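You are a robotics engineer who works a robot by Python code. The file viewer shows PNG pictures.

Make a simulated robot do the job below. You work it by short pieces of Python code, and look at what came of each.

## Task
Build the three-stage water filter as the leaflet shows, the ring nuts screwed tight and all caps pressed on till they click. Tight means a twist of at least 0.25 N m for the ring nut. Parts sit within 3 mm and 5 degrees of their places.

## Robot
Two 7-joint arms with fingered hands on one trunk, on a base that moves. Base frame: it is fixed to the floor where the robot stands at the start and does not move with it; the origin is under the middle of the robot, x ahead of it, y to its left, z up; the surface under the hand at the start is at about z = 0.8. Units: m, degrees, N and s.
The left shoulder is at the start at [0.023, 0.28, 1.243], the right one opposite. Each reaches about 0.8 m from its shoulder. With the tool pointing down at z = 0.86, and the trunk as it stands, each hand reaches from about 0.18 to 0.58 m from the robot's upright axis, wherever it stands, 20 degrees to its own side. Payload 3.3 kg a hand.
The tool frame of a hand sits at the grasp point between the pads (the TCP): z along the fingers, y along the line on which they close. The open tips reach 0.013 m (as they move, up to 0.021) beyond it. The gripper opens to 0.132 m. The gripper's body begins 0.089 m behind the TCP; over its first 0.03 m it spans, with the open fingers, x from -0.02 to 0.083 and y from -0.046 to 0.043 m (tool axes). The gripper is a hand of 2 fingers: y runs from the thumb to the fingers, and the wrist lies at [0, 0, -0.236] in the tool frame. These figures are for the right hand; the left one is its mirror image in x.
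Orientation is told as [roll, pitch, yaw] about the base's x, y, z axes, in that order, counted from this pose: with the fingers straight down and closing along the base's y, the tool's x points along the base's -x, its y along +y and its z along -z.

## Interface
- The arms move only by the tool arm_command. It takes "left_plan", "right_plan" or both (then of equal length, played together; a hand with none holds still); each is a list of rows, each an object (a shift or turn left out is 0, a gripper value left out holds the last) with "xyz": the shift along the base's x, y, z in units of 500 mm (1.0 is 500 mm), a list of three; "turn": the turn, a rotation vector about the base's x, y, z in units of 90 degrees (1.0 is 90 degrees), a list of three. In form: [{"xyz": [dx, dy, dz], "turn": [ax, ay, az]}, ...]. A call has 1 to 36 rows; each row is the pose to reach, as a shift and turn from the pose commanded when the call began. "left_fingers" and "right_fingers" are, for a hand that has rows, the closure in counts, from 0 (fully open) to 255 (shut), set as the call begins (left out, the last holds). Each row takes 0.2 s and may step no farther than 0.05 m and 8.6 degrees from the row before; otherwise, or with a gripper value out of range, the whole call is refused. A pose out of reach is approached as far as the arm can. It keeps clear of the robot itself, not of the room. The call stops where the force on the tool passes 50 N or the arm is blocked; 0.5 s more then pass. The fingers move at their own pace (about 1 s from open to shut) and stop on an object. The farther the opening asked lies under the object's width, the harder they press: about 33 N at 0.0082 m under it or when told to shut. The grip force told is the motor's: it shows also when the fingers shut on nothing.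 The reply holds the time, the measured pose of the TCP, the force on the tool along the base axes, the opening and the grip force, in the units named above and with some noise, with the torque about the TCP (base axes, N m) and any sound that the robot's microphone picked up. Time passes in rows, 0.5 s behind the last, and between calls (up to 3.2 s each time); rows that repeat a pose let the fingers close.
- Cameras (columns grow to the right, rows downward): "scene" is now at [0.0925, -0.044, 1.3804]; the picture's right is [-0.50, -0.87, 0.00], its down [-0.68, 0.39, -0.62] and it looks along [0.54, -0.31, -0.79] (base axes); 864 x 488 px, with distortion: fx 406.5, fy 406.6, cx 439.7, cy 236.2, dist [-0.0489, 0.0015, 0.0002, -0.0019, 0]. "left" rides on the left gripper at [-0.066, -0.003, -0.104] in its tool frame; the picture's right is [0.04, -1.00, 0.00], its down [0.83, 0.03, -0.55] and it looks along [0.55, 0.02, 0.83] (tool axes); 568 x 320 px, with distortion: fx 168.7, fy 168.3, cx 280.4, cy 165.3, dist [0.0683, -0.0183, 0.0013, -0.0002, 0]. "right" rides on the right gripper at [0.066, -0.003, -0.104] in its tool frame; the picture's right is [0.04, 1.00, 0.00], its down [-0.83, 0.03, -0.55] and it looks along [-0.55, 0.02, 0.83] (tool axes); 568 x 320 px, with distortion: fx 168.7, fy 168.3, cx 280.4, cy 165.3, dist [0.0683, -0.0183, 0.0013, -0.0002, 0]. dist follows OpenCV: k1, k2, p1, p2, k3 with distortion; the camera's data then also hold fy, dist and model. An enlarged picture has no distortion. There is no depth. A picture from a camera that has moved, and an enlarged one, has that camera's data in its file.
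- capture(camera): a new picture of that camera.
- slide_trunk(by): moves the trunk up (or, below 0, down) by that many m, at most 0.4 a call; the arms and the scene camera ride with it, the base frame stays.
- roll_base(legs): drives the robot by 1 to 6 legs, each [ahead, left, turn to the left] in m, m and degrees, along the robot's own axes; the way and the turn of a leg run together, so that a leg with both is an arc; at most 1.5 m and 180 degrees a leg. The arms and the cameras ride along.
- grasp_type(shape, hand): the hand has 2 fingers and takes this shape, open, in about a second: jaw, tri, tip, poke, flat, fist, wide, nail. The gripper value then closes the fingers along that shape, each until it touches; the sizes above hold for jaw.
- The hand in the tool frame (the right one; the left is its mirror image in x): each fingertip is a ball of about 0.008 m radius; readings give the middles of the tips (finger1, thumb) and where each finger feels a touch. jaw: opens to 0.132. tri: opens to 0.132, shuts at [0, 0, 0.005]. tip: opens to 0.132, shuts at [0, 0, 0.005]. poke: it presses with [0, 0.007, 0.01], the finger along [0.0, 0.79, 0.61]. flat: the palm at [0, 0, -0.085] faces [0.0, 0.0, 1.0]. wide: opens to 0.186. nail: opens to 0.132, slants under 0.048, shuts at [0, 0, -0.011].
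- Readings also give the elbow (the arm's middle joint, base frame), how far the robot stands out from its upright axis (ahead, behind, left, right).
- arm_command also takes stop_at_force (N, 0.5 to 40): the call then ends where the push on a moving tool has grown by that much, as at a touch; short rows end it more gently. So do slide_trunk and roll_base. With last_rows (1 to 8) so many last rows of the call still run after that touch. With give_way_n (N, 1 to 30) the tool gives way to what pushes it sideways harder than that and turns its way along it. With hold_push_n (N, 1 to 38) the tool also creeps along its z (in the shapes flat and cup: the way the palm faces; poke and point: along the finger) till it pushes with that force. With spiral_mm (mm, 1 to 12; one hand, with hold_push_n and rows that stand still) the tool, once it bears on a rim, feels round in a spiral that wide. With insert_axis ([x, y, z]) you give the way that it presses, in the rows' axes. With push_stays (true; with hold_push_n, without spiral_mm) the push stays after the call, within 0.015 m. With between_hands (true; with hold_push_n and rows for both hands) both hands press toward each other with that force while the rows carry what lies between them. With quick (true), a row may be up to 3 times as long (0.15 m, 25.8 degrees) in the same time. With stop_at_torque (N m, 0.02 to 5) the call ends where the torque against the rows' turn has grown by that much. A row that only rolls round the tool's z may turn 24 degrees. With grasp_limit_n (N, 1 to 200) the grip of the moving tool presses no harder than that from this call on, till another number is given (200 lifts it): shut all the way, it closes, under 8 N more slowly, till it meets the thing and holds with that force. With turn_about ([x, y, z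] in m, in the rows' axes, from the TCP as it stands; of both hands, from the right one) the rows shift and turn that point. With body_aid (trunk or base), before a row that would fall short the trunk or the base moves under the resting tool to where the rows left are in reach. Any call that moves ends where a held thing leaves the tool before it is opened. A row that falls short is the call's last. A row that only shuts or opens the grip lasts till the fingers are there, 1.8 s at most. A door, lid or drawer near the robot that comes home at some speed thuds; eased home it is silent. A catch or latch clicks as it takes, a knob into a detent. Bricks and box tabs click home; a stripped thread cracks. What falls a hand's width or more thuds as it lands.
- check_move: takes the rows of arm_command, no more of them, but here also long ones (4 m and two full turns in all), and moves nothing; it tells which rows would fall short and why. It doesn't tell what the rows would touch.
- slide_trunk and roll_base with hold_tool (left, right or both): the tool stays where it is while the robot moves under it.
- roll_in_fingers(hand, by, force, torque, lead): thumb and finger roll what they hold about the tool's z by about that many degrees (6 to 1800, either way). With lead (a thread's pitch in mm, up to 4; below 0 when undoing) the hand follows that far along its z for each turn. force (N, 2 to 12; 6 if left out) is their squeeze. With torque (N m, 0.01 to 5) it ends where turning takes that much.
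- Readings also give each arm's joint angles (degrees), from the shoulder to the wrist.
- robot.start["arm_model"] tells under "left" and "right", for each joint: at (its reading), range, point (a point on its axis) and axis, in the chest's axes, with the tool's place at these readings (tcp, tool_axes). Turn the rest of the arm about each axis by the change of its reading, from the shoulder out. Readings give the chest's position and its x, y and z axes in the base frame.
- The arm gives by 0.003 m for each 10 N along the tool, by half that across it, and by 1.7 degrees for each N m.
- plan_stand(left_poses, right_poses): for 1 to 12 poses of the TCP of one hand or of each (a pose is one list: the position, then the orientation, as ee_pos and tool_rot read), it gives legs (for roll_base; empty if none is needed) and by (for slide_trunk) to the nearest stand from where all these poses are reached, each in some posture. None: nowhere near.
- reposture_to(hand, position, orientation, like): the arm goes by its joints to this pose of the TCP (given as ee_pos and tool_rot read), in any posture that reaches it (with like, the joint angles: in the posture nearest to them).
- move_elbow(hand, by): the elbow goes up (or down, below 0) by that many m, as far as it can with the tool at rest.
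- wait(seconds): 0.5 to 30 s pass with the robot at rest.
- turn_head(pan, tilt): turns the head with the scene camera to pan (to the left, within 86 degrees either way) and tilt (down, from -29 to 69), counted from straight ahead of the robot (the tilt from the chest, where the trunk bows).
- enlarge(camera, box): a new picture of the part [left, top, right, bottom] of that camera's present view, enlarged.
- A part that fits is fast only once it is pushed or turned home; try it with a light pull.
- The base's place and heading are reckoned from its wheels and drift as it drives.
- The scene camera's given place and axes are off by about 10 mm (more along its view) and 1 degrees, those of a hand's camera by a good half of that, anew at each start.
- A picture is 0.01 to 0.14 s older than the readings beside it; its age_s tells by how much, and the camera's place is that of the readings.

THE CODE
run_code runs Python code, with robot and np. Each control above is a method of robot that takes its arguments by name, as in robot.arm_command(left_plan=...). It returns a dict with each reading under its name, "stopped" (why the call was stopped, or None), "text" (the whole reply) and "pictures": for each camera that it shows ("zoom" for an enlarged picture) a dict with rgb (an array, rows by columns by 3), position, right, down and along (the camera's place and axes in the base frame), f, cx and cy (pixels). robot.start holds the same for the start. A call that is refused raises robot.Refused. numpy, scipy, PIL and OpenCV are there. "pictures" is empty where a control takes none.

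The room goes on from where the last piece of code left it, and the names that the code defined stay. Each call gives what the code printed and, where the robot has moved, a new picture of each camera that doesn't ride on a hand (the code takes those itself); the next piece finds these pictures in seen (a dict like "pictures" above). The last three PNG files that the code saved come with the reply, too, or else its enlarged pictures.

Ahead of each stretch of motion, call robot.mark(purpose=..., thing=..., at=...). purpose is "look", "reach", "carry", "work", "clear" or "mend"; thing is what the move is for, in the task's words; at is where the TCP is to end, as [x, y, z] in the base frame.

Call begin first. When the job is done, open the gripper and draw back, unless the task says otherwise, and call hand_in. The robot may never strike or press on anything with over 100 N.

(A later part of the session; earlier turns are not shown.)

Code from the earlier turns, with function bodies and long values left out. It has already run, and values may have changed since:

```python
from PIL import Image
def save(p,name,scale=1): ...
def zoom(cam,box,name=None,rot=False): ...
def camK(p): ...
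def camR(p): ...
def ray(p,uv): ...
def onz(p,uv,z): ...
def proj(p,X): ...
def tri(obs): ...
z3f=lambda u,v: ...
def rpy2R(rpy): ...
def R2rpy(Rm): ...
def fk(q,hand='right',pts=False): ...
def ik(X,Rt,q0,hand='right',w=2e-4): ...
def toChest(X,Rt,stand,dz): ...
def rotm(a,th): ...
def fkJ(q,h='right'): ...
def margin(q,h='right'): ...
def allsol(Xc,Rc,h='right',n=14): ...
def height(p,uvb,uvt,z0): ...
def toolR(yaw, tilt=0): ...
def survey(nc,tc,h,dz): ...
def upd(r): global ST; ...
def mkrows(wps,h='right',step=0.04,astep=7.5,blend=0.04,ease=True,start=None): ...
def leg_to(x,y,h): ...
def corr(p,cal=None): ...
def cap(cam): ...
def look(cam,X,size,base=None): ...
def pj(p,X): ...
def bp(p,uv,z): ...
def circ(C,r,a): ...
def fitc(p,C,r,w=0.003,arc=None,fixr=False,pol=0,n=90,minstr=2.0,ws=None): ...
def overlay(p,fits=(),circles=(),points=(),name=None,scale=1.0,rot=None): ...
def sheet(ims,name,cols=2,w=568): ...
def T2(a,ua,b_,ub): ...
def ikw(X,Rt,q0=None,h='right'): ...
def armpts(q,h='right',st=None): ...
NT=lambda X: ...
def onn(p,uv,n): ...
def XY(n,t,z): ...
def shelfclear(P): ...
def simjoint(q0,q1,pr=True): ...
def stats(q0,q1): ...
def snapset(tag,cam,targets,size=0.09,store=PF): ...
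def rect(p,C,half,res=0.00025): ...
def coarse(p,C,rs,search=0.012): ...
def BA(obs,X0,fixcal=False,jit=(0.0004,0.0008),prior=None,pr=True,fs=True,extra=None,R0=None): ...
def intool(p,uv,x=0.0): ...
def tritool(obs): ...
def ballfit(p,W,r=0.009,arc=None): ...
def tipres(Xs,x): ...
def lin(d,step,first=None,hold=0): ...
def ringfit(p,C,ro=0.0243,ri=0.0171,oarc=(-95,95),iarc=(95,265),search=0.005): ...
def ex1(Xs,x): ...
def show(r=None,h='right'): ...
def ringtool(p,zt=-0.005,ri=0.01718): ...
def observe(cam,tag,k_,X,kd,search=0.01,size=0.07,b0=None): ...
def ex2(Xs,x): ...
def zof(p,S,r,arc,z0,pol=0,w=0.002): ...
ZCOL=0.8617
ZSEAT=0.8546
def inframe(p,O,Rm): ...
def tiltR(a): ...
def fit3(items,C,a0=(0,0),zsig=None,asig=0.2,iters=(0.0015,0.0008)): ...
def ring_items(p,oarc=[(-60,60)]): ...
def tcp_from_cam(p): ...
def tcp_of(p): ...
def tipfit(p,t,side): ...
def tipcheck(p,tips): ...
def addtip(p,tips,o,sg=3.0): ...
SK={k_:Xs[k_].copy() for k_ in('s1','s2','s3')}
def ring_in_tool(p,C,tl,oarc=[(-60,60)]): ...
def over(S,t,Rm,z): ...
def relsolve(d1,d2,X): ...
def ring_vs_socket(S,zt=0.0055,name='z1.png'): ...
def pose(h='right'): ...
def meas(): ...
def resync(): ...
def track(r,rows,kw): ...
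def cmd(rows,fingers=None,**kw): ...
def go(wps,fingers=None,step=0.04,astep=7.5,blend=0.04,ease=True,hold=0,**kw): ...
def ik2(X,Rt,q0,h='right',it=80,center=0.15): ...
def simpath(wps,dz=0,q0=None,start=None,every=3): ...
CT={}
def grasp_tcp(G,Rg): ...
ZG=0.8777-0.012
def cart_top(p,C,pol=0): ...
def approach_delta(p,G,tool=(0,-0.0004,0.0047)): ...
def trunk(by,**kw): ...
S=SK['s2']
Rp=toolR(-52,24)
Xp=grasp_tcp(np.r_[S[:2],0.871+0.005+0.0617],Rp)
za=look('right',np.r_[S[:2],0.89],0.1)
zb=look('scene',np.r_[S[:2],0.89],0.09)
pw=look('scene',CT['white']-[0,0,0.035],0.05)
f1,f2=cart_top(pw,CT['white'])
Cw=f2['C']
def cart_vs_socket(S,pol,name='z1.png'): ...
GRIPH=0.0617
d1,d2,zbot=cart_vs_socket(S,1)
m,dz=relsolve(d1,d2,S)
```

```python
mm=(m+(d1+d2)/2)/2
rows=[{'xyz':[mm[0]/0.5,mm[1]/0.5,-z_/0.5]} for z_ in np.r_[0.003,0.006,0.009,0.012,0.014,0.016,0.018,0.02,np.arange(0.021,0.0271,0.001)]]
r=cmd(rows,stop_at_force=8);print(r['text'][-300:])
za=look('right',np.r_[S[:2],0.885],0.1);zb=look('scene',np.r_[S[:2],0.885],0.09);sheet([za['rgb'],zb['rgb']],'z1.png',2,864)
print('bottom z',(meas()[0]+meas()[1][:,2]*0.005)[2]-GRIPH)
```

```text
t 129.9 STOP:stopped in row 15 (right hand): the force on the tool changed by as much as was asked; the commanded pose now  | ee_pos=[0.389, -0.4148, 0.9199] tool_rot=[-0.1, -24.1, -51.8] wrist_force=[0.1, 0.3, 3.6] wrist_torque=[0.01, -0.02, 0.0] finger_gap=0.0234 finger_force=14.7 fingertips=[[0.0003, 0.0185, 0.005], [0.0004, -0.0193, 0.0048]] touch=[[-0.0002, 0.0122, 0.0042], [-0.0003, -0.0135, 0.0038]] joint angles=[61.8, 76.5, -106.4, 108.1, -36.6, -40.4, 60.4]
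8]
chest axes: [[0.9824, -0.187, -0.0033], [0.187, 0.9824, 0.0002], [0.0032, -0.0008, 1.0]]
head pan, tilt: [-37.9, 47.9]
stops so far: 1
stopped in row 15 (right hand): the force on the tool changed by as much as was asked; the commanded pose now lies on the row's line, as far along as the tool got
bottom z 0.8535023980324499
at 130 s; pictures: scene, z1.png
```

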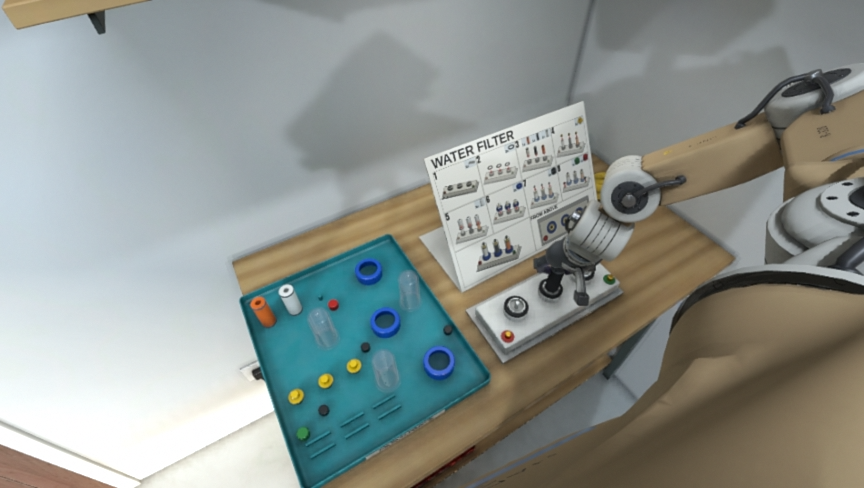

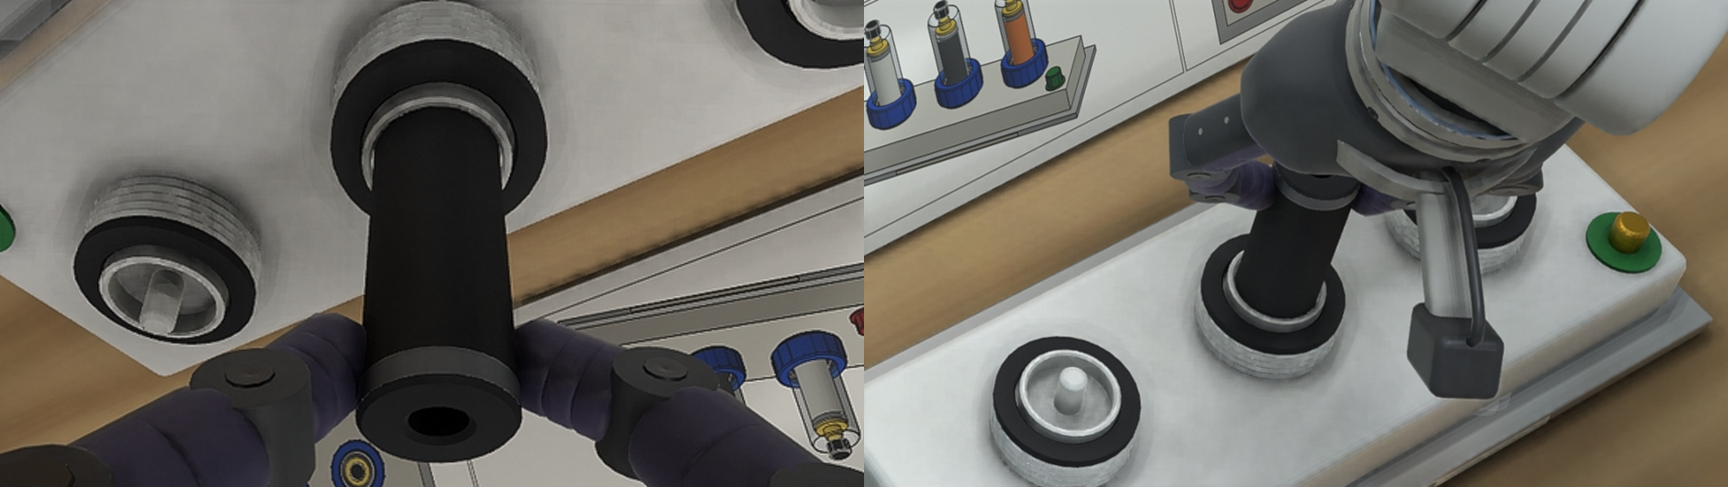

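```python
P0,R0_=pose()
robot.mark(purpose='clear',thing='black cartridge',at=(P0+[0,0,0.045]).tolist())
r=cmd([{'xyz':[0,0,0.0005/0.5]}],fingers=176,grasp_limit_n=200)
Rg=toolR(14,29);G=grasp_tcp(np.r_[CT['white'][:2],ZG],Rg)
robot.mark(purpose='reach',thing='white cartridge',at=G.tolist())
r=go([(P0+[0,0,0.045],None),((0.55,-0.2,0.97),toolR(-18,26)),((0.715,-0.075,0.955),Rg)],blend=0.03)
trunk(-0.14,hold_tool='right')
r=go([(G-Rg[:,2]*0.036,Rg)],step=0.025)
za=look('right',CT['white']-[0,0,0.015],0.085);zb=look('scene',np.r_[SK['s2'][:2],0.89],0.09);sheet([za['rgb'],zb['rgb']],'z1.png',2,864)
f1,f2=cart_top(za,CT['white'])
```

```text
t 130.9  | ee_pos=[0.3876, -0.4162, 0.9193] tool_rot=[-0.1, -24.1, -51.8] wrist_force=[0.1, -0.6, 0.0] wrist_torque=[0.02, 0.04, -0.01] finger_gap=0.0427 finger_force=0.1 fingertips=[[-0.0006, 0.0274, 0.0049], [-0.0003, -0.0292, 0.0044]] joint angles=[61.8, 76.6, -106.4, 108.4, -36.7, -40.6, 60.5]
t 135.1  | ee_pos=[0.7151, -0.0785, 0.9544] tool_rot=[0.0, -29.1, 13.7] wrist_force=[1.5, 0.5, 0.1] wrist_torque=[0.01, -0.02, 0.0] finger_gap=0.0431 finger_force=0.1 fingertips=[[-0.0006, 0.0274, 0.0049], [-0.0003, -0.0292, 0.0044]] joint angles=[74.0, 13.8, -102.7, 60.4, -40.0, -16.0, 17.4]
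t 137.9  | ee_pos=[0.7146, -0.0785, 0.9549] tool_rot=[0.0, -29.1, 13.7] wrist_force=[0.3, -0.6, 0.2] wrist_torque=[0.01, 0.01, -0.02] finger_gap=0.0431 finger_force=0.1 fingertips=[[-0.0006, 0.0274, 0.0049], [-0.0003, -0.0292, 0.0044]] joint angles=[90.8, 19.2, -95.4, 76.8, -59.7, -14.5, 30.3]
t 139.6  | ee_pos=[0.7587, -0.0561, 0.9013] tool_rot=[0.0, -28.9, 13.8] wrist_force=[0.2, 0.2, 1.3] wrist_torque=[0.05, 0.0, 0.05] finger_gap=0.0431 finger_force=0.0 fingertips=[[-0.0006, 0.0274, 0.0049], [-0.0003, -0.0292, 0.0044]] joint angles=[84.8, 5.8, -99.7, 50.5, -50.9, -8.3, 19.2]
top [ 0.7775 -0.0512  0.8777] 0.0136 38 hole [ 0.7763 -0.0516  0.8777] 0.0051 81
at 140 s; pictures: scene, z1.png
```

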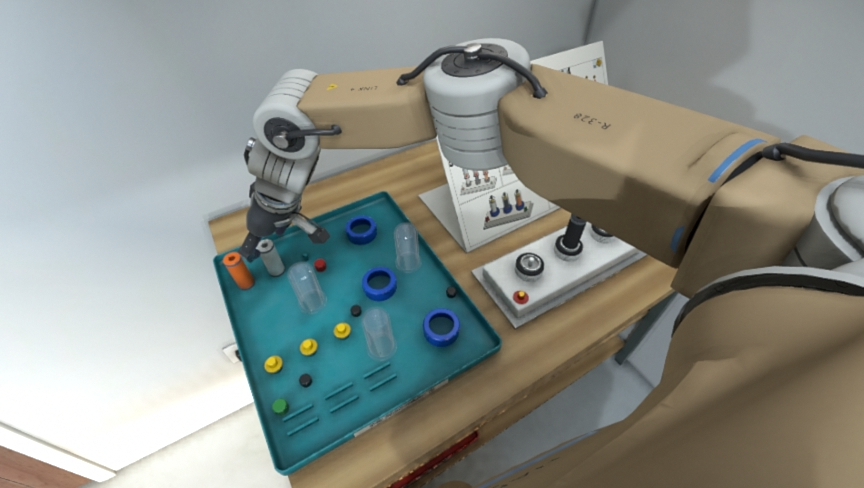

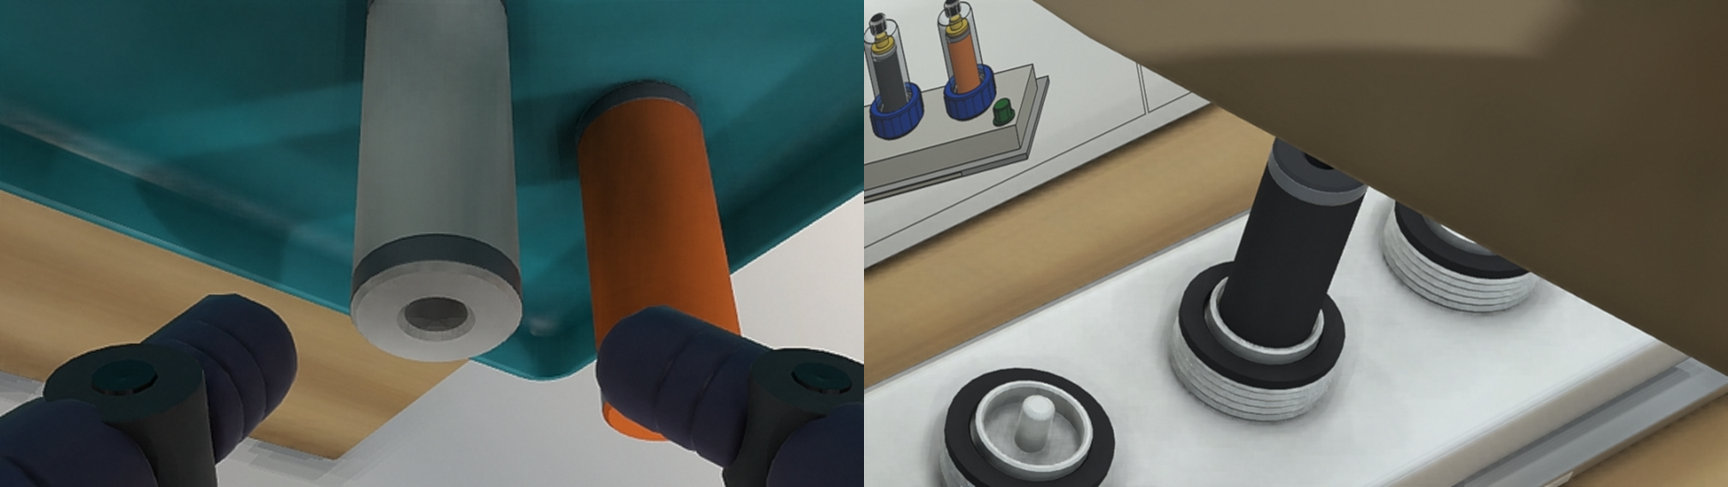

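```python
def pick_cart(za,f1,f2,Rg):
    Ctop=(f1['C']+f2['C'])/2
    d=approach_delta(za,np.r_[Ctop[:2],ZG]);print(d,Rg[:,2]*0.036)
    assert np.linalg.norm(d-Rg[:,2]*0.036)<0.006
    P0,_=pose();go([(P0+d,None)],step=0.012)
    r=cmd([{'xyz':[0,0,0]}],fingers=255,grasp_limit_n=15)
    assert 0.02<r['right_finger_gap']<0.027
    Pm,Rm=meas();return (Pm+Rm[:,2]*0.005)[2]-0.8046
GRIPH=pick_cart(za,f1,f2,Rg);print(GRIPH)
S=SK['s1'];Rp=toolR(-42,29);Xp=grasp_tcp(np.r_[S[:2],0.876+GRIPH],Rp)
robot.mark(purpose='carry',thing='white cartridge onto the first socket',at=(Xp-[0,0,0.022]).tolist())
trunk(0.14)
r=go([((0.58,-0.19,1.0),toolR(-18,29)),(Xp+[0,0,0.04],Rp),(Xp,None)])
d1,d2,zbot=cart_vs_socket(S,-1);m,dz=relsolve(d1,d2,S)
```

```text
[ 0.0167  0.0033 -0.0311] [ 0.0169  0.0042 -0.0315]
t 141.7  | ee_pos=[0.7733, -0.0533, 0.87] tool_rot=[0.0, -28.9, 13.8] wrist_force=[-0.2, -0.4, 0.8] wrist_torque=[0.01, 0.01, 0.02] finger_gap=0.0431 finger_force=0.0 fingertips=[[-0.0006, 0.0274, 0.0049], [-0.0003, -0.0292, 0.0044]] joint angles=[80.8, -2.0, -103.0, 33.2, -46.3, -1.8, 13.2]
t 143.4  | ee_pos=[0.7732, -0.0528, 0.8698] tool_rot=[0.0, -28.9, 13.8] wrist_force=[0.1, -0.4, 0.0] mean force=[0.03, 0.19, 0.0] wrist_torque=[0.01, 0.03, 0.04] finger_gap=0.0228 finger_force=15.2 fingertips=[[0.0008, 0.0173, 0.0054], [0.0004, -0.0192, 0.0042]] touch=[[0.0005, 0.0125, 0.0036], [-0.0018, -0.0133, 0.0036]] joint angles=[80.8, -2.0, -103.0, 33.1, -46.3, -1.7, 13.2]
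0.060326366124004105
t 145.7  | ee_pos=[0.7757, -0.0515, 1.0093] tool_rot=[0.0, -28.9, 13.9] wrist_force=[-0.3, -0.2, 0.0] wrist_torque=[0.0, 0.01, 0.03] finger_gap=0.0226 finger_force=14.6 fingertips=[[0.0008, 0.0173, 0.0054], [0.0004, -0.0192, 0.0042]] touch=[[-0.0001, 0.0127, 0.0039], [-0.0017, -0.0131, 0.004]] joint angles=[76.0, -3.7, -83.9, 24.8, -50.2, -11.5, -4.3]
t 149.6  | ee_pos=[0.4144, -0.3323, 0.9414] tool_rot=[-0.2, -29.2, -41.7] wrist_force=[-0.1, -0.4, 0.2] wrist_torque=[-0.04, -0.03, -0.03] finger_gap=0.0225 finger_force=14.7 fingertips=[[0.0008, 0.0173, 0.0054], [0.0004, -0.0192, 0.0042]] touch=[[0.0001, 0.0125, 0.0042], [0.0, -0.013, 0.0046]] joint angles=[55.7, 69.4, -98.7, 120.7, -44.1, -57.7, 64.4]
right cart [ 0.4162 -0.3331  0.8803] 40 seal [ 0.4178 -0.3326  0.8581] 25 collar [ 0.4173 -0.3328  0.8617] 39
scene cart [ 0.4175 -0.3331  0.8803] 40 seal [ 0.4198 -0.3323  0.8581] 36 collar [ 0.4194 -0.3325  0.8617] 39
d mm [1.1278 0.2936] [1.8996 0.676 ] bottom z 0.8753
move mm [ 2.4601 -0.7054] dz mm 2.19 mismatch 0.07
at 150 s; pictures: scene, z1.png
```

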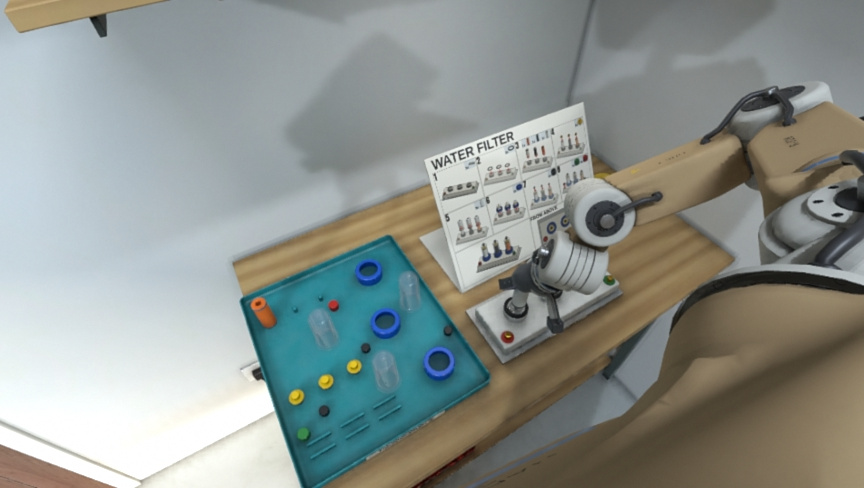

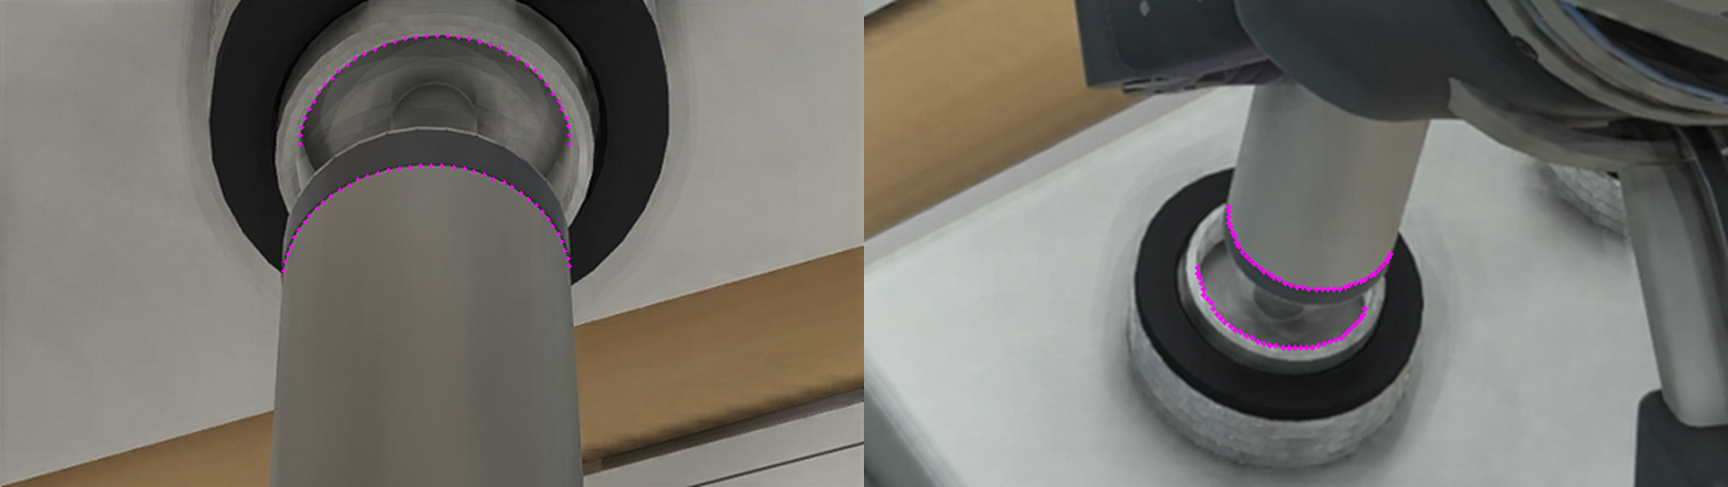

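```python
def seat_cart(S,m,d1,d2,zbot,dz):
    mm=0.7*m+0.3*(d1+d2)/2;dep=zbot+0.7*dz-ZSEAT
    rows=[{'xyz':[mm[0]/0.5,mm[1]/0.5,-z_/0.5]} for z_ in np.r_[0.002,0.005,0.008,0.011,np.arange(0.014,dep-0.002,0.0022),np.arange(dep-0.001,dep+0.0051,0.001)]]
    r=cmd(rows,stop_at_force=8)
    za=look('right',np.r_[S[:2],0.885],0.1);zb=look('scene',np.r_[S[:2],0.885],0.09);sheet([za['rgb'],zb['rgb']],'z1.png',2,864)
    Pm,Rm=meas();zb_=(Pm+Rm[:,2]*0.005)[2]-GRIPH;print('bottom z',zb_);return zb_
zb_=seat_cart(S,m,d1,d2,zbot,dz)
```

```text
t 153.0 STOP:stopped in row 14 (right hand): the force on the tool changed by as much as was asked; the commanded pose now  | ee_pos=[0.4193, -0.3314, 0.9195] tool_rot=[-0.3, -29.3, -41.7] wrist_force=[-0.7, -0.8, 3.1] wrist_torque=[-0.01, -0.02, 0.01] finger_gap=0.0232 finger_force=14.6 fingertips=[[0.0008, 0.0173, 0.0054], [0.0001, -0.0176, 0.0038]] touch=[[-0.0002, 0.0128, 0.0043], [0.0002, -0.0129, 0.004]] joint angles=[52.8, 67.4, -100.2, 115.9, -35.0, -57.4, 57.6]
bottom z 0.8539616555844675
at 153 s; pictures: scene, z1.png
```

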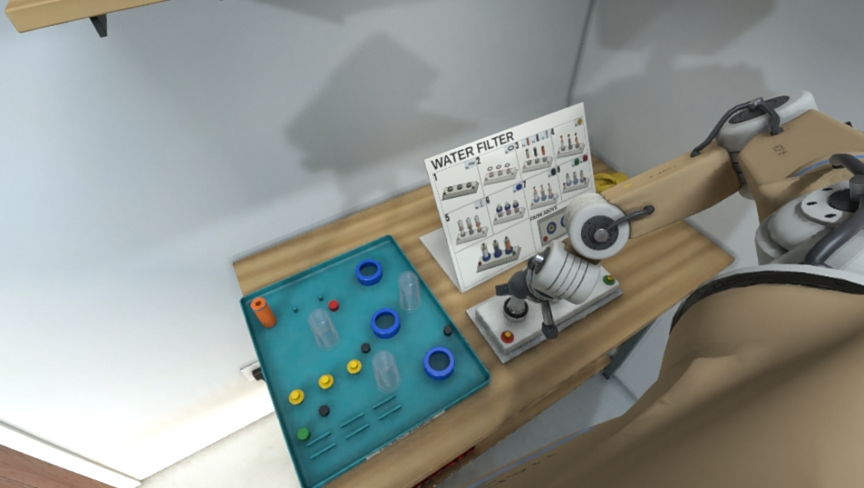

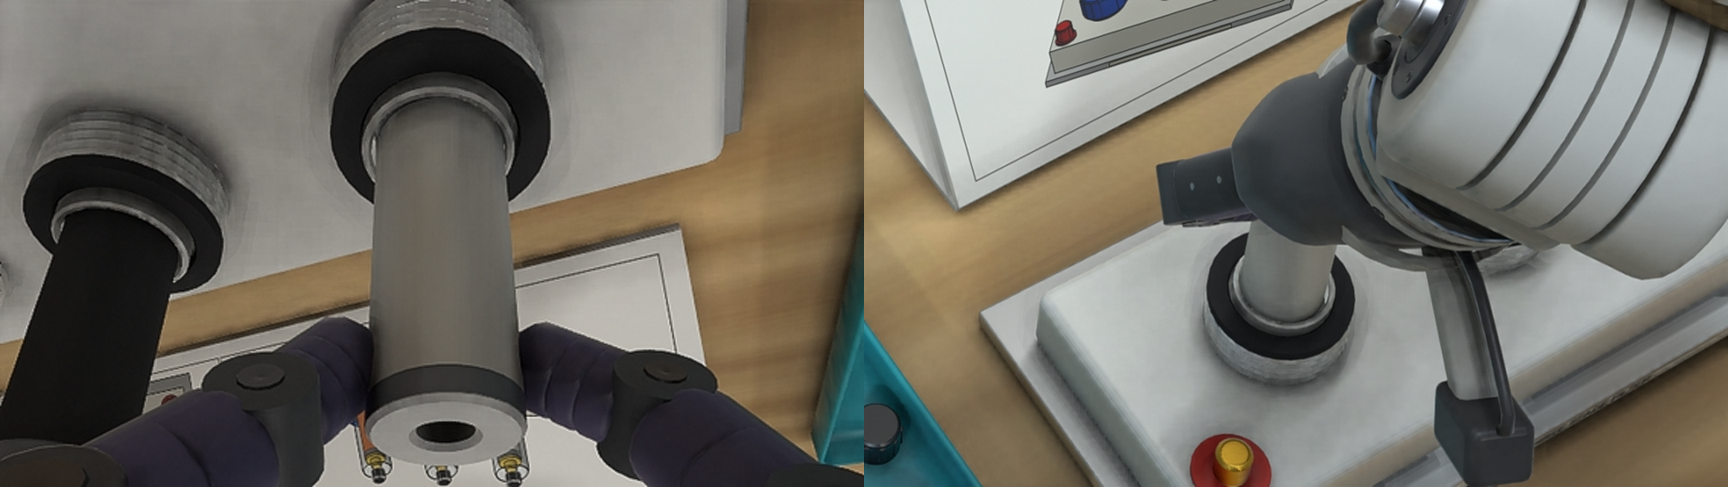

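```python
P0,R0_=pose()
robot.mark(purpose='clear',thing='white cartridge',at=(P0+[0,0,0.045]).tolist())
r=cmd([{'xyz':[0,0,0.0005/0.5]}],fingers=176,grasp_limit_n=200)
Rg=toolR(4,36);G=grasp_tcp(np.r_[CT['orange'][:2],ZG],Rg)
robot.mark(purpose='reach',thing='orange cartridge',at=G.tolist())
r=go([(P0+[0,0,0.045],None),((0.58,-0.16,0.965),toolR(-15,32)),((0.73,-0.015,0.95),Rg)],blend=0.03)
trunk(-0.14,hold_tool='right')
print(robot.check_move(right_plan=mkrows([(G-Rg[:,2]*0.036,Rg),(G,None)]))['text'])
r=go([(G-Rg[:,2]*0.036,Rg)],step=0.025)
za=look('right',CT['orange']-[0,0,0.015],0.085);zb=look('scene',CT['orange']-[0.04,0,0],0.15);sheet([za['rgb'],zb['rgb']],'z1.png',2,864)
f1,f2=cart_top(za,CT['orange'])
```

```text
t 154.0  | ee_pos=[0.4197, -0.3309, 0.9192] tool_rot=[-0.2, -29.2, -41.7] wrist_force=[0.2, 0.3, -0.2] wrist_torque=[0.04, 0.01, 0.01] finger_gap=0.0421 finger_force=0.1 fingertips=[[0.0007, 0.0278, 0.005], [0.0004, -0.029, 0.0039]] joint angles=[52.8, 67.3, -100.2, 115.9, -35.1, -57.4, 57.6]
t 157.2  | ee_pos=[0.728, -0.015, 0.9528] tool_rot=[0.0, -36.1, 3.6] wrist_force=[0.0, 0.5, 0.0] wrist_torque=[0.0, 0.04, -0.02] finger_gap=0.0415 finger_force=0.0 fingertips=[[0.0007, 0.0278, 0.005], [0.0004, -0.029, 0.0039]] joint angles=[67.8, 4.4, -98.1, 57.2, -35.8, -32.4, 23.8]
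t 159.9  | ee_pos=[0.729, -0.0139, 0.9519] tool_rot=[0.1, -36.2, 3.6] wrist_force=[-0.4, 0.2, 0.0] wrist_torque=[0.01, -0.01, -0.01] finger_gap=0.0415 finger_force=0.0 fingertips=[[0.0007, 0.0278, 0.005], [0.0004, -0.029, 0.0039]] joint angles=[83.1, 8.8, -87.2, 74.1, -62.4, -34.3, 40.6]
every row is in reach
right fingertips at the last pose, as now bent (base frame): [[0.791, 0.028, 0.866], [0.795, -0.029, 0.866]]
t 161.6  | ee_pos=[0.7705, -0.0023, 0.8983] tool_rot=[0.1, -36.0, 4.1] wrist_force=[0.2, 0.0, -0.5] wrist_torque=[0.02, 0.04, -0.01] finger_gap=0.0415 finger_force=0.1 fingertips=[[0.0007, 0.0278, 0.005], [0.0004, -0.029, 0.0039]] joint angles=[78.3, -1.1, -92.4, 49.8, -47.6, -26.9, 25.4]
top [0.7935 0.0022 0.8777] 0.0134 40 hole [0.7916 0.002  0.8777] 0.005 67
at 162 s; pictures: scene, z1.png
```

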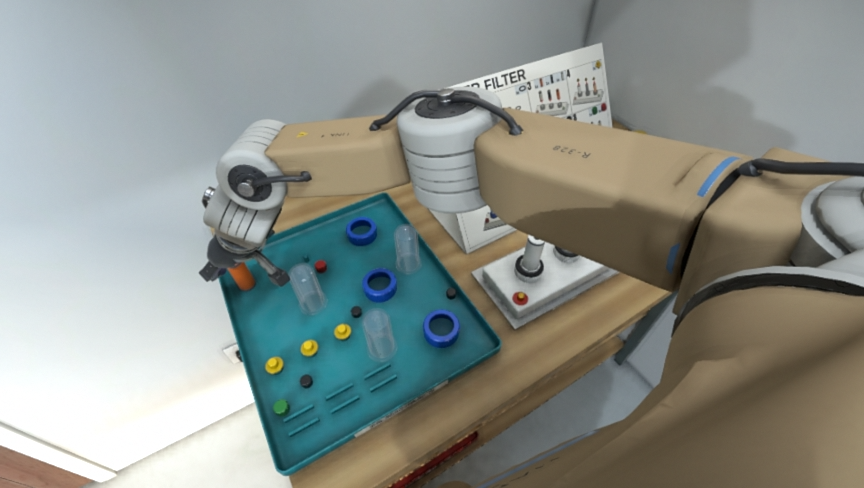

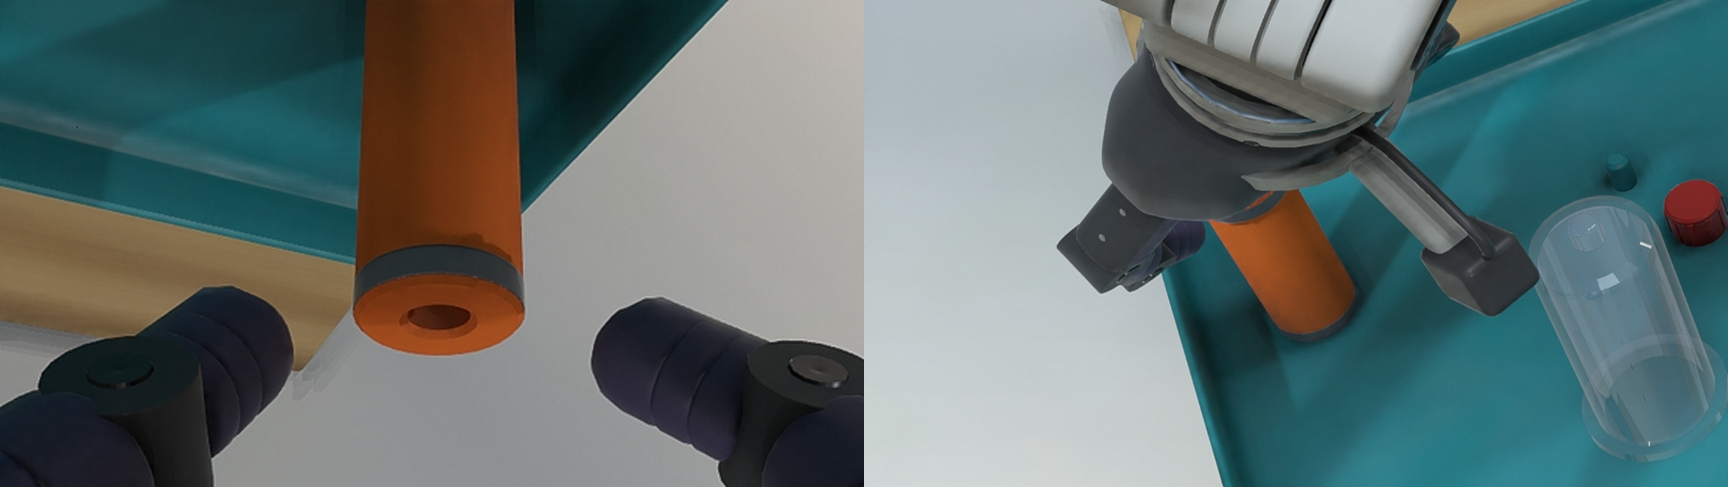

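```python
fx={'C':np.array([0.7937,0.002,0.8777])}
GRIPH=pick_cart(za,fx,fx,Rg);print(GRIPH)
S=SK['s3'];Rp=toolR(-72,36);Xp=grasp_tcp(np.r_[S[:2],0.876+GRIPH],Rp)
robot.mark(purpose='carry',thing='orange cartridge onto the third socket',at=(Xp-[0,0,0.022]).tolist())
trunk(0.15)
wp=[((0.60,-0.17,1.01),toolR(-35,36)),(XY(0.575,-0.2,0.995),toolR(-62,36)),(XY(0.555,-0.345,0.975),Rp),(Xp+[0,0,0.02],Rp),(Xp,None)]
q=simpath(wp,every=2)
```

```text
[ 0.0225  0.0019 -0.0282] [ 0.0211  0.0015 -0.0291]
t 163.7  | ee_pos=[0.7915, -0.0002, 0.8693] tool_rot=[0.1, -36.0, 4.1] wrist_force=[-0.2, 0.2, 0.1] wrist_torque=[-0.02, -0.04, 0.0] finger_gap=0.0415 finger_force=0.0 fingertips=[[0.0007, 0.0278, 0.005], [0.0004, -0.029, 0.0039]] joint angles=[75.1, -10.3, -94.9, 27.9, -40.7, -17.8, 16.0]
t 165.1  | ee_pos=[0.7916, -0.0003, 0.8691] tool_rot=[0.1, -35.9, 4.1] wrist_force=[-0.2, -0.4, 0.3] mean force=[-0.19, 0.38, 0.23] wrist_torque=[0.02, -0.01, 0.01] finger_gap=0.0234 finger_force=15.6 fingertips=[[-0.0001, 0.0167, 0.0039], [-0.0002, -0.0198, 0.0036]] touch=[[-0.0005, 0.0114, 0.005], [0.0, -0.0146, 0.0039]] joint angles=[75.1, -10.3, -94.9, 27.8, -40.7, -17.7, 15.9]
0.060270211106745575
t 167.6  | ee_pos=[0.7917, 0.0002, 1.0186] tool_rot=[0.1, -35.9, 4.1] wrist_force=[0.6, 0.0, -0.4] wrist_torque=[0.01, -0.01, -0.02] finger_gap=0.0231 finger_force=14.8 fingertips=[[0.0002, 0.0166, 0.005], [0.0007, -0.019, 0.0041]] touch=[[0.0001, 0.0121, 0.0048], [0.0, -0.0136, 0.004]] joint angles=[69.2, -8.7, -73.4, 28.3, -38.7, -30.7, -3.7]
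0 [ 0.777 -0.012  1.018] [ 64  -3 -65  40 -38 -42  -6] 0.0 m 20 shelf 0.17
2 [ 0.72  -0.063  1.016] [ 52   9 -55  69 -45 -64   5] 0.0 m 32 shelf 0.195
4 [ 0.664 -0.113  1.013] [ 35  13 -40  88 -37 -82  -4] 0.0 m 33 shelf 0.239
6 [ 0.608 -0.165  1.01 ] [ 25  20 -38 102 -20 -91 -10] 0.0 m 24 shelf 0.26
8 [ 0.566 -0.228  1.006] [ 18  27 -35 109  -9 -93 -14] 0.0 m 22 shelf 0.271
10 [ 0.528 -0.294  1.   ] [ 10  33 -28 112  -1 -93 -17] 0.0 m 22 shelf 0.278
12 [ 0.491 -0.36   0.995] [  3  35 -17 111   4 -91 -21] 0.0 m 24 shelf 0.283
14 [ 0.458 -0.427  0.986] [ -4  32  -1 107   5 -85 -30] 0.0 m 30 shelf 0.292
16 [ 0.421 -0.489  0.975] [ -6  28  13 102   0 -79 -35] 0.0 m 36 shelf 0.305
18 [ 0.36  -0.496  0.952] [-18  24  24 105  -7 -72 -33] 0.0 m 39 shelf 0.358
19 [ 0.36  -0.496  0.94 ] [-18  27  21 102  -7 -69 -29] 0.0 m 42 shelf 0.366
at 168 s; pictures: scene
```

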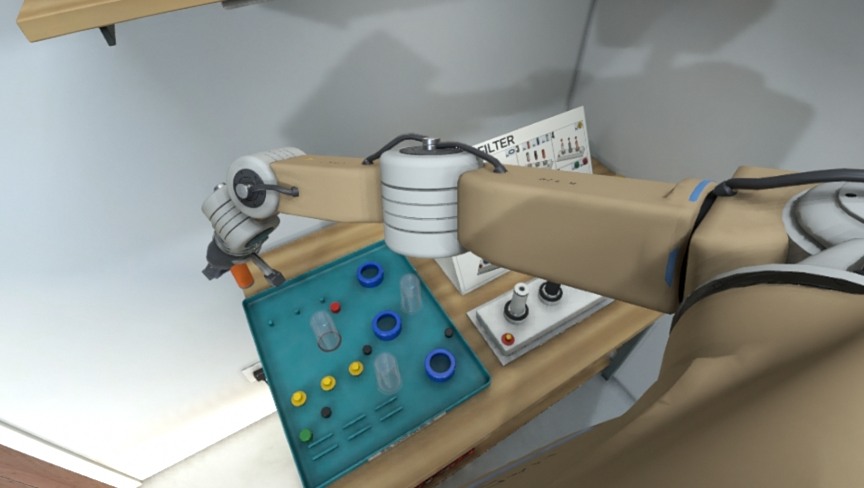

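```python
r=go(wp,blend=0.03);print(r['right_elbow'])
d1,d2,zbot=cart_vs_socket(S,0);m,dz=relsolve(d1,d2,S)
```

```text
t 172.8  | ee_pos=[0.3599, -0.4983, 0.9423] tool_rot=[0.2, -36.1, -72.1] wrist_force=[-0.8, -0.3, -0.5] wrist_torque=[0.0, -0.01, 0.02] finger_gap=0.0224 finger_force=14.7 fingertips=[[0.0002, 0.0166, 0.005], [0.0007, -0.019, 0.0041]] touch=[[0.0001, 0.013, 0.0056], [0.0003, -0.0133, 0.0043]] joint angles=[-21.4, 52.6, 5.4, 102.6, -35.4, -64.3, 26.1]
[0.0691, -0.3531, 1.227]
right cart [ 0.3613 -0.5003  0.8831] 37 seal [ 0.3609 -0.5003  0.8581] 29 collar [ 0.3607 -0.5004  0.8617] 42
scene cart [ 0.362  -0.498   0.8831] 37 seal [ 0.3616 -0.498   0.8581] 27 collar [ 0.3617 -0.4981  0.8617] 34
d mm [-0.6322 -0.0742] [-0.3515 -0.1896] bottom z 0.8781
move mm [-0.1438 -1.3184] dz mm 1.44 mismatch 0.19
at 173 s; pictures: scene, z1.png
```

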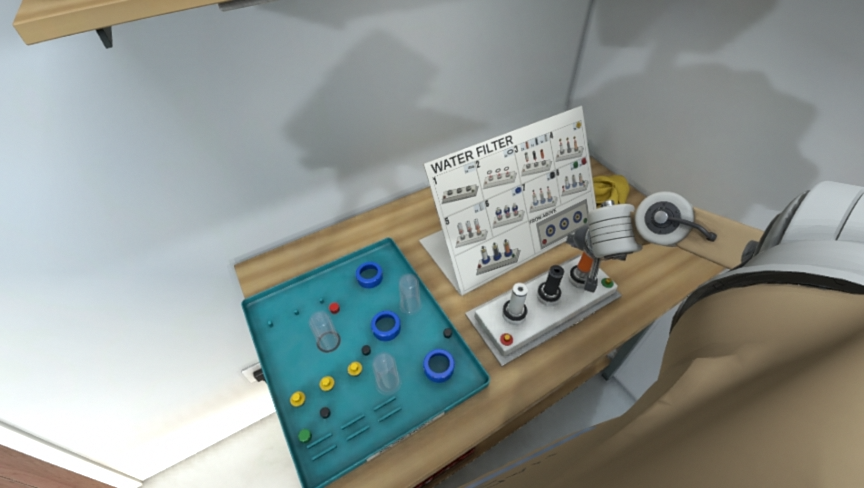

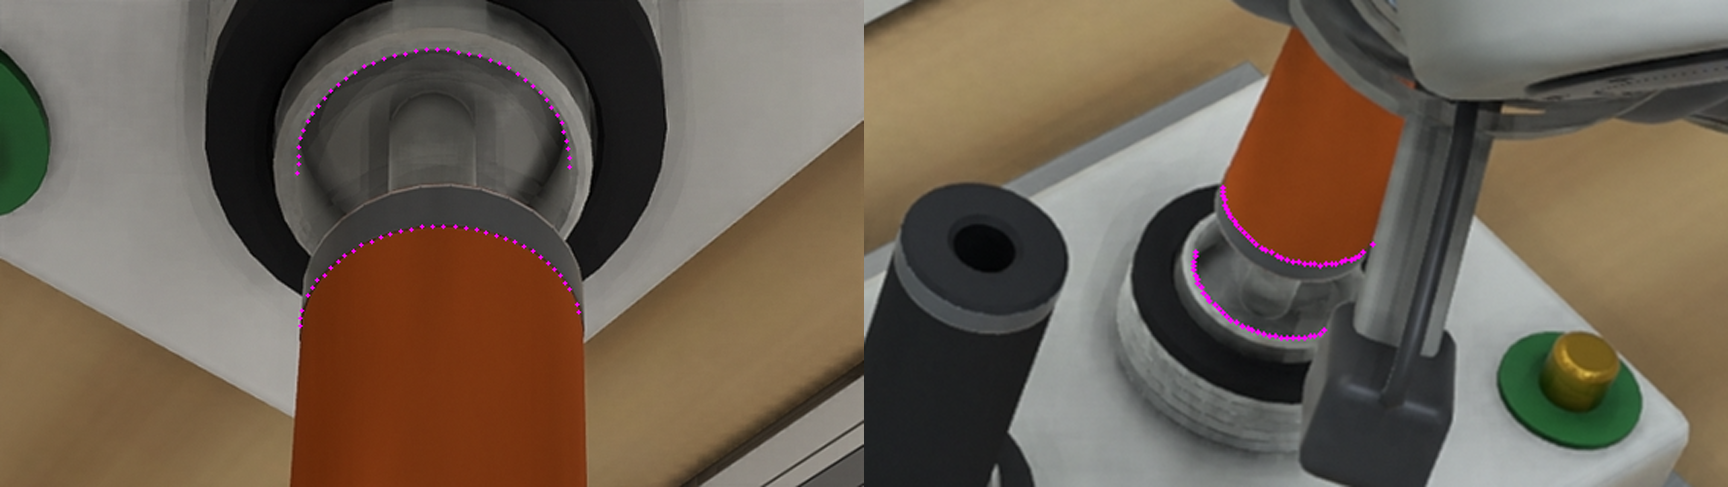

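```python
zb_=seat_cart(S,m,d1,d2,zbot,dz)
```

```text
t 176.2 STOP:stopped in row 14 (right hand): the force on the tool changed by as much as was asked; the commanded pose now  | ee_pos=[0.3613, -0.4994, 0.9181] tool_rot=[0.2, -36.1, -72.0] wrist_force=[0.8, 0.8, 2.5] wrist_torque=[-0.04, 0.01, -0.02] finger_gap=0.0224 finger_force=15.0 fingertips=[[0.0002, 0.0166, 0.005], [0.0007, -0.019, 0.0041]] touch=[[-0.0002, 0.0132, 0.0054], [0.0, -0.0131, 0.0038]] joint angles=[-19.5, 53.9, -3.0, 98.2, -25.2, -61.5, 22.4]
bottom z 0.8535193170897654
at 176 s; pictures: scene, z1.png
```

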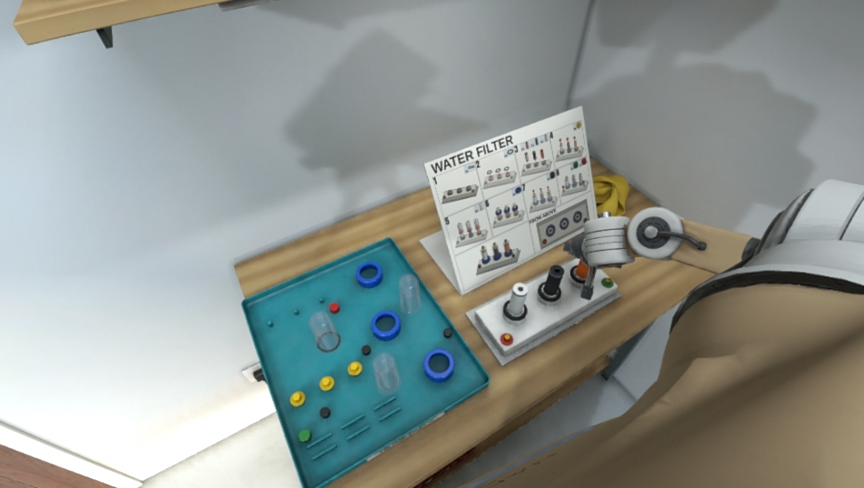

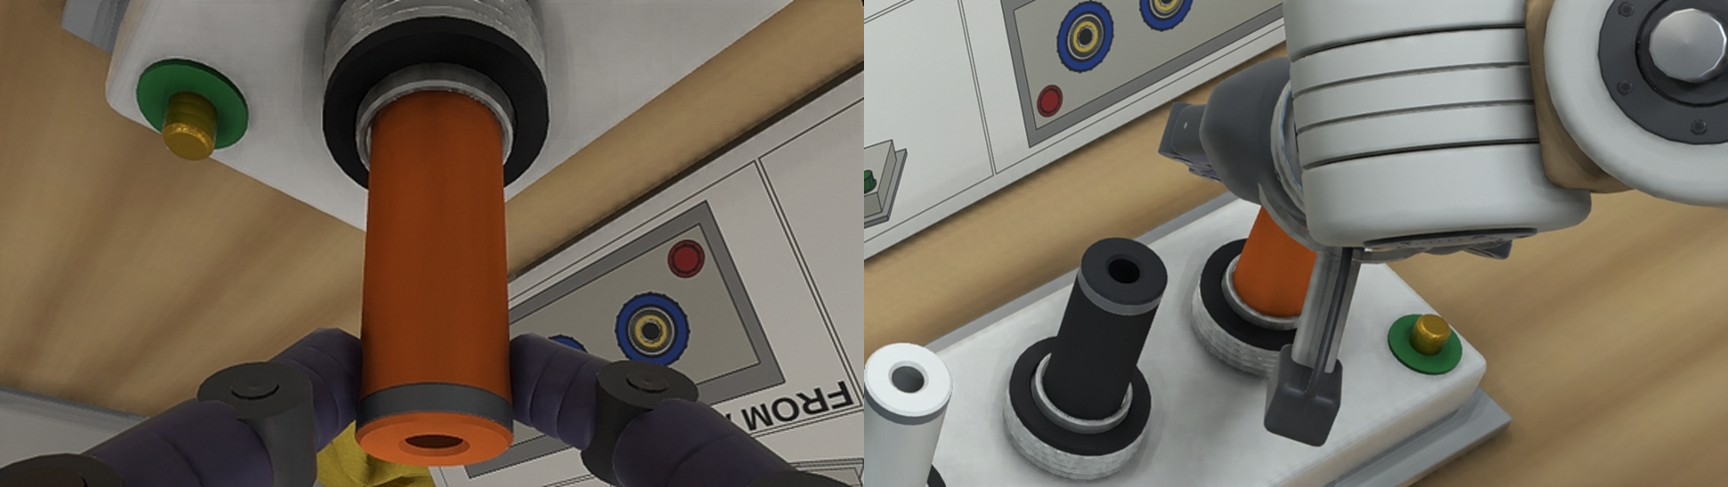

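```python
Sc=corr(cap('scene'));PL={};ims=[]
for k_,uv in[('p1',(297,399)),('p2',(326,384)),('p3',(354,369))]:
    ft=observe('scene',12,k_,onz(Sc,uv,0.8218),'plug',0.005,0.04);PL[k_]=ft['C'];ims.append(overlay(ft['p'],[ft]))
p=ft['p'];C=ft['C']
for nm,r_,z0,arc,pol in[('knob top',0.0062,0.8325,(-80,80),0),('knob foot',0.0065,0.8218,(110,250),1),('flange low',0.013,0.819,(115,245),-1)]:
    try: z_=zof(p,C,r_,arc,z0,pol,w=0.0015);print(nm,z_[:3])
    except Exception as e: print(nm,e)
Image.fromarray(p['rgb'][143:343,282:582]).resize((1200,800),Image.LANCZOS).save('z1.png')
zl=look('scene',XY(0.745,-0.5,0.97),0.05);save(zl,'z2.png')
for k_ in PL:
    for tilt in(10,15,20,25):
        be=np.degrees(np.arctan2(PL[k_][1]+0.127,PL[k_][0]-0.15))
        print(k_,tilt,round(be),ikw(np.r_[PL[k_][:2],0.833],toolR(be-10,tilt),[40,0,-20,50,-10,-70,0]))
```

```text
scene p1 [0.617  0.0585 0.8218] 0.013 55 / 55
scene p2 [0.5999 0.0052 0.8218] 0.01301 55 / 55
scene p3 [ 0.583  -0.0481  0.8218] 0.01302 55 / 55
knob top (np.float64(0.8372), np.float64(0.00522), 19)
knob foot (np.float64(0.8222), np.float64(0.00705), 33)
flange low (np.float64(0.8173), np.float64(0.01213), 27)
p1 10 22 (array([ 45. , -23. , -25.8,   8.2,  -0.2, -48.3, -77. ]), np.float64(0.026), np.float64(1.8), 0)
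p1 15 22 (array([ 38.5, -17.1, -41.9,  25.7, -13.5, -50.2, -56.4]), np.float64(0.0), np.float64(0.0), 6)
p1 20 22 (array([ 38.1, -10.1, -58. ,  36.1, -22.3, -46.2, -35.3]), np.float64(0.0), np.float64(0.0), 13)
p1 25 22 (array([ 37.4,  -5.2, -68. ,  44.4, -20.3, -43.8, -26.5]), np.float64(0.0), np.float64(0.0), 18)
p2 10 16 (array([ 37.6,  -8.2, -41.7,  36. , -28.2, -57.2, -41.3]), np.float64(0.0), np.float64(0.0), 15)
p2 15 16 (array([ 36.3,  -2.8, -51.8,  45.1, -31.5, -53.3, -29.2]), np.float64(0.0), np.float64(0.0), 20)
p2 20 16 (array([ 34.6,   1.7, -59.1,  53.1, -27.9, -51.2, -24.3]), np.float64(0.0), np.float64(0.0), 25)
p2 25 16 (array([ 33.2,   5.4, -65.6,  59.2, -21.1, -49.4, -22.6]), np.float64(0.0), np.float64(0.0), 28)
p3 10 10 (array([ 33.3,   1.6, -40.6,  49.6, -37.9, -60.2, -28.8]), np.float64(0.0), np.float64(0.0), 25)
p3 15 10 (array([ 30.9,   5.9, -47. ,  57.7, -34.8, -57.7, -24.5]), np.float64(0.0), np.float64(0.0), 29)
p3 20 10 (array([ 29.3,   9.9, -53.7,  64.1, -28.7, -55.3, -22.2]), np.float64(0.0), np.float64(0.0), 33)
p3 25 10 (array([ 28.5,  13.5, -61. ,  68.9, -20.4, -52.9, -21.3]), np.float64(0.0), np.float64(0.0), 36)
at 176 s; pictures: z1.png, z2.png
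```

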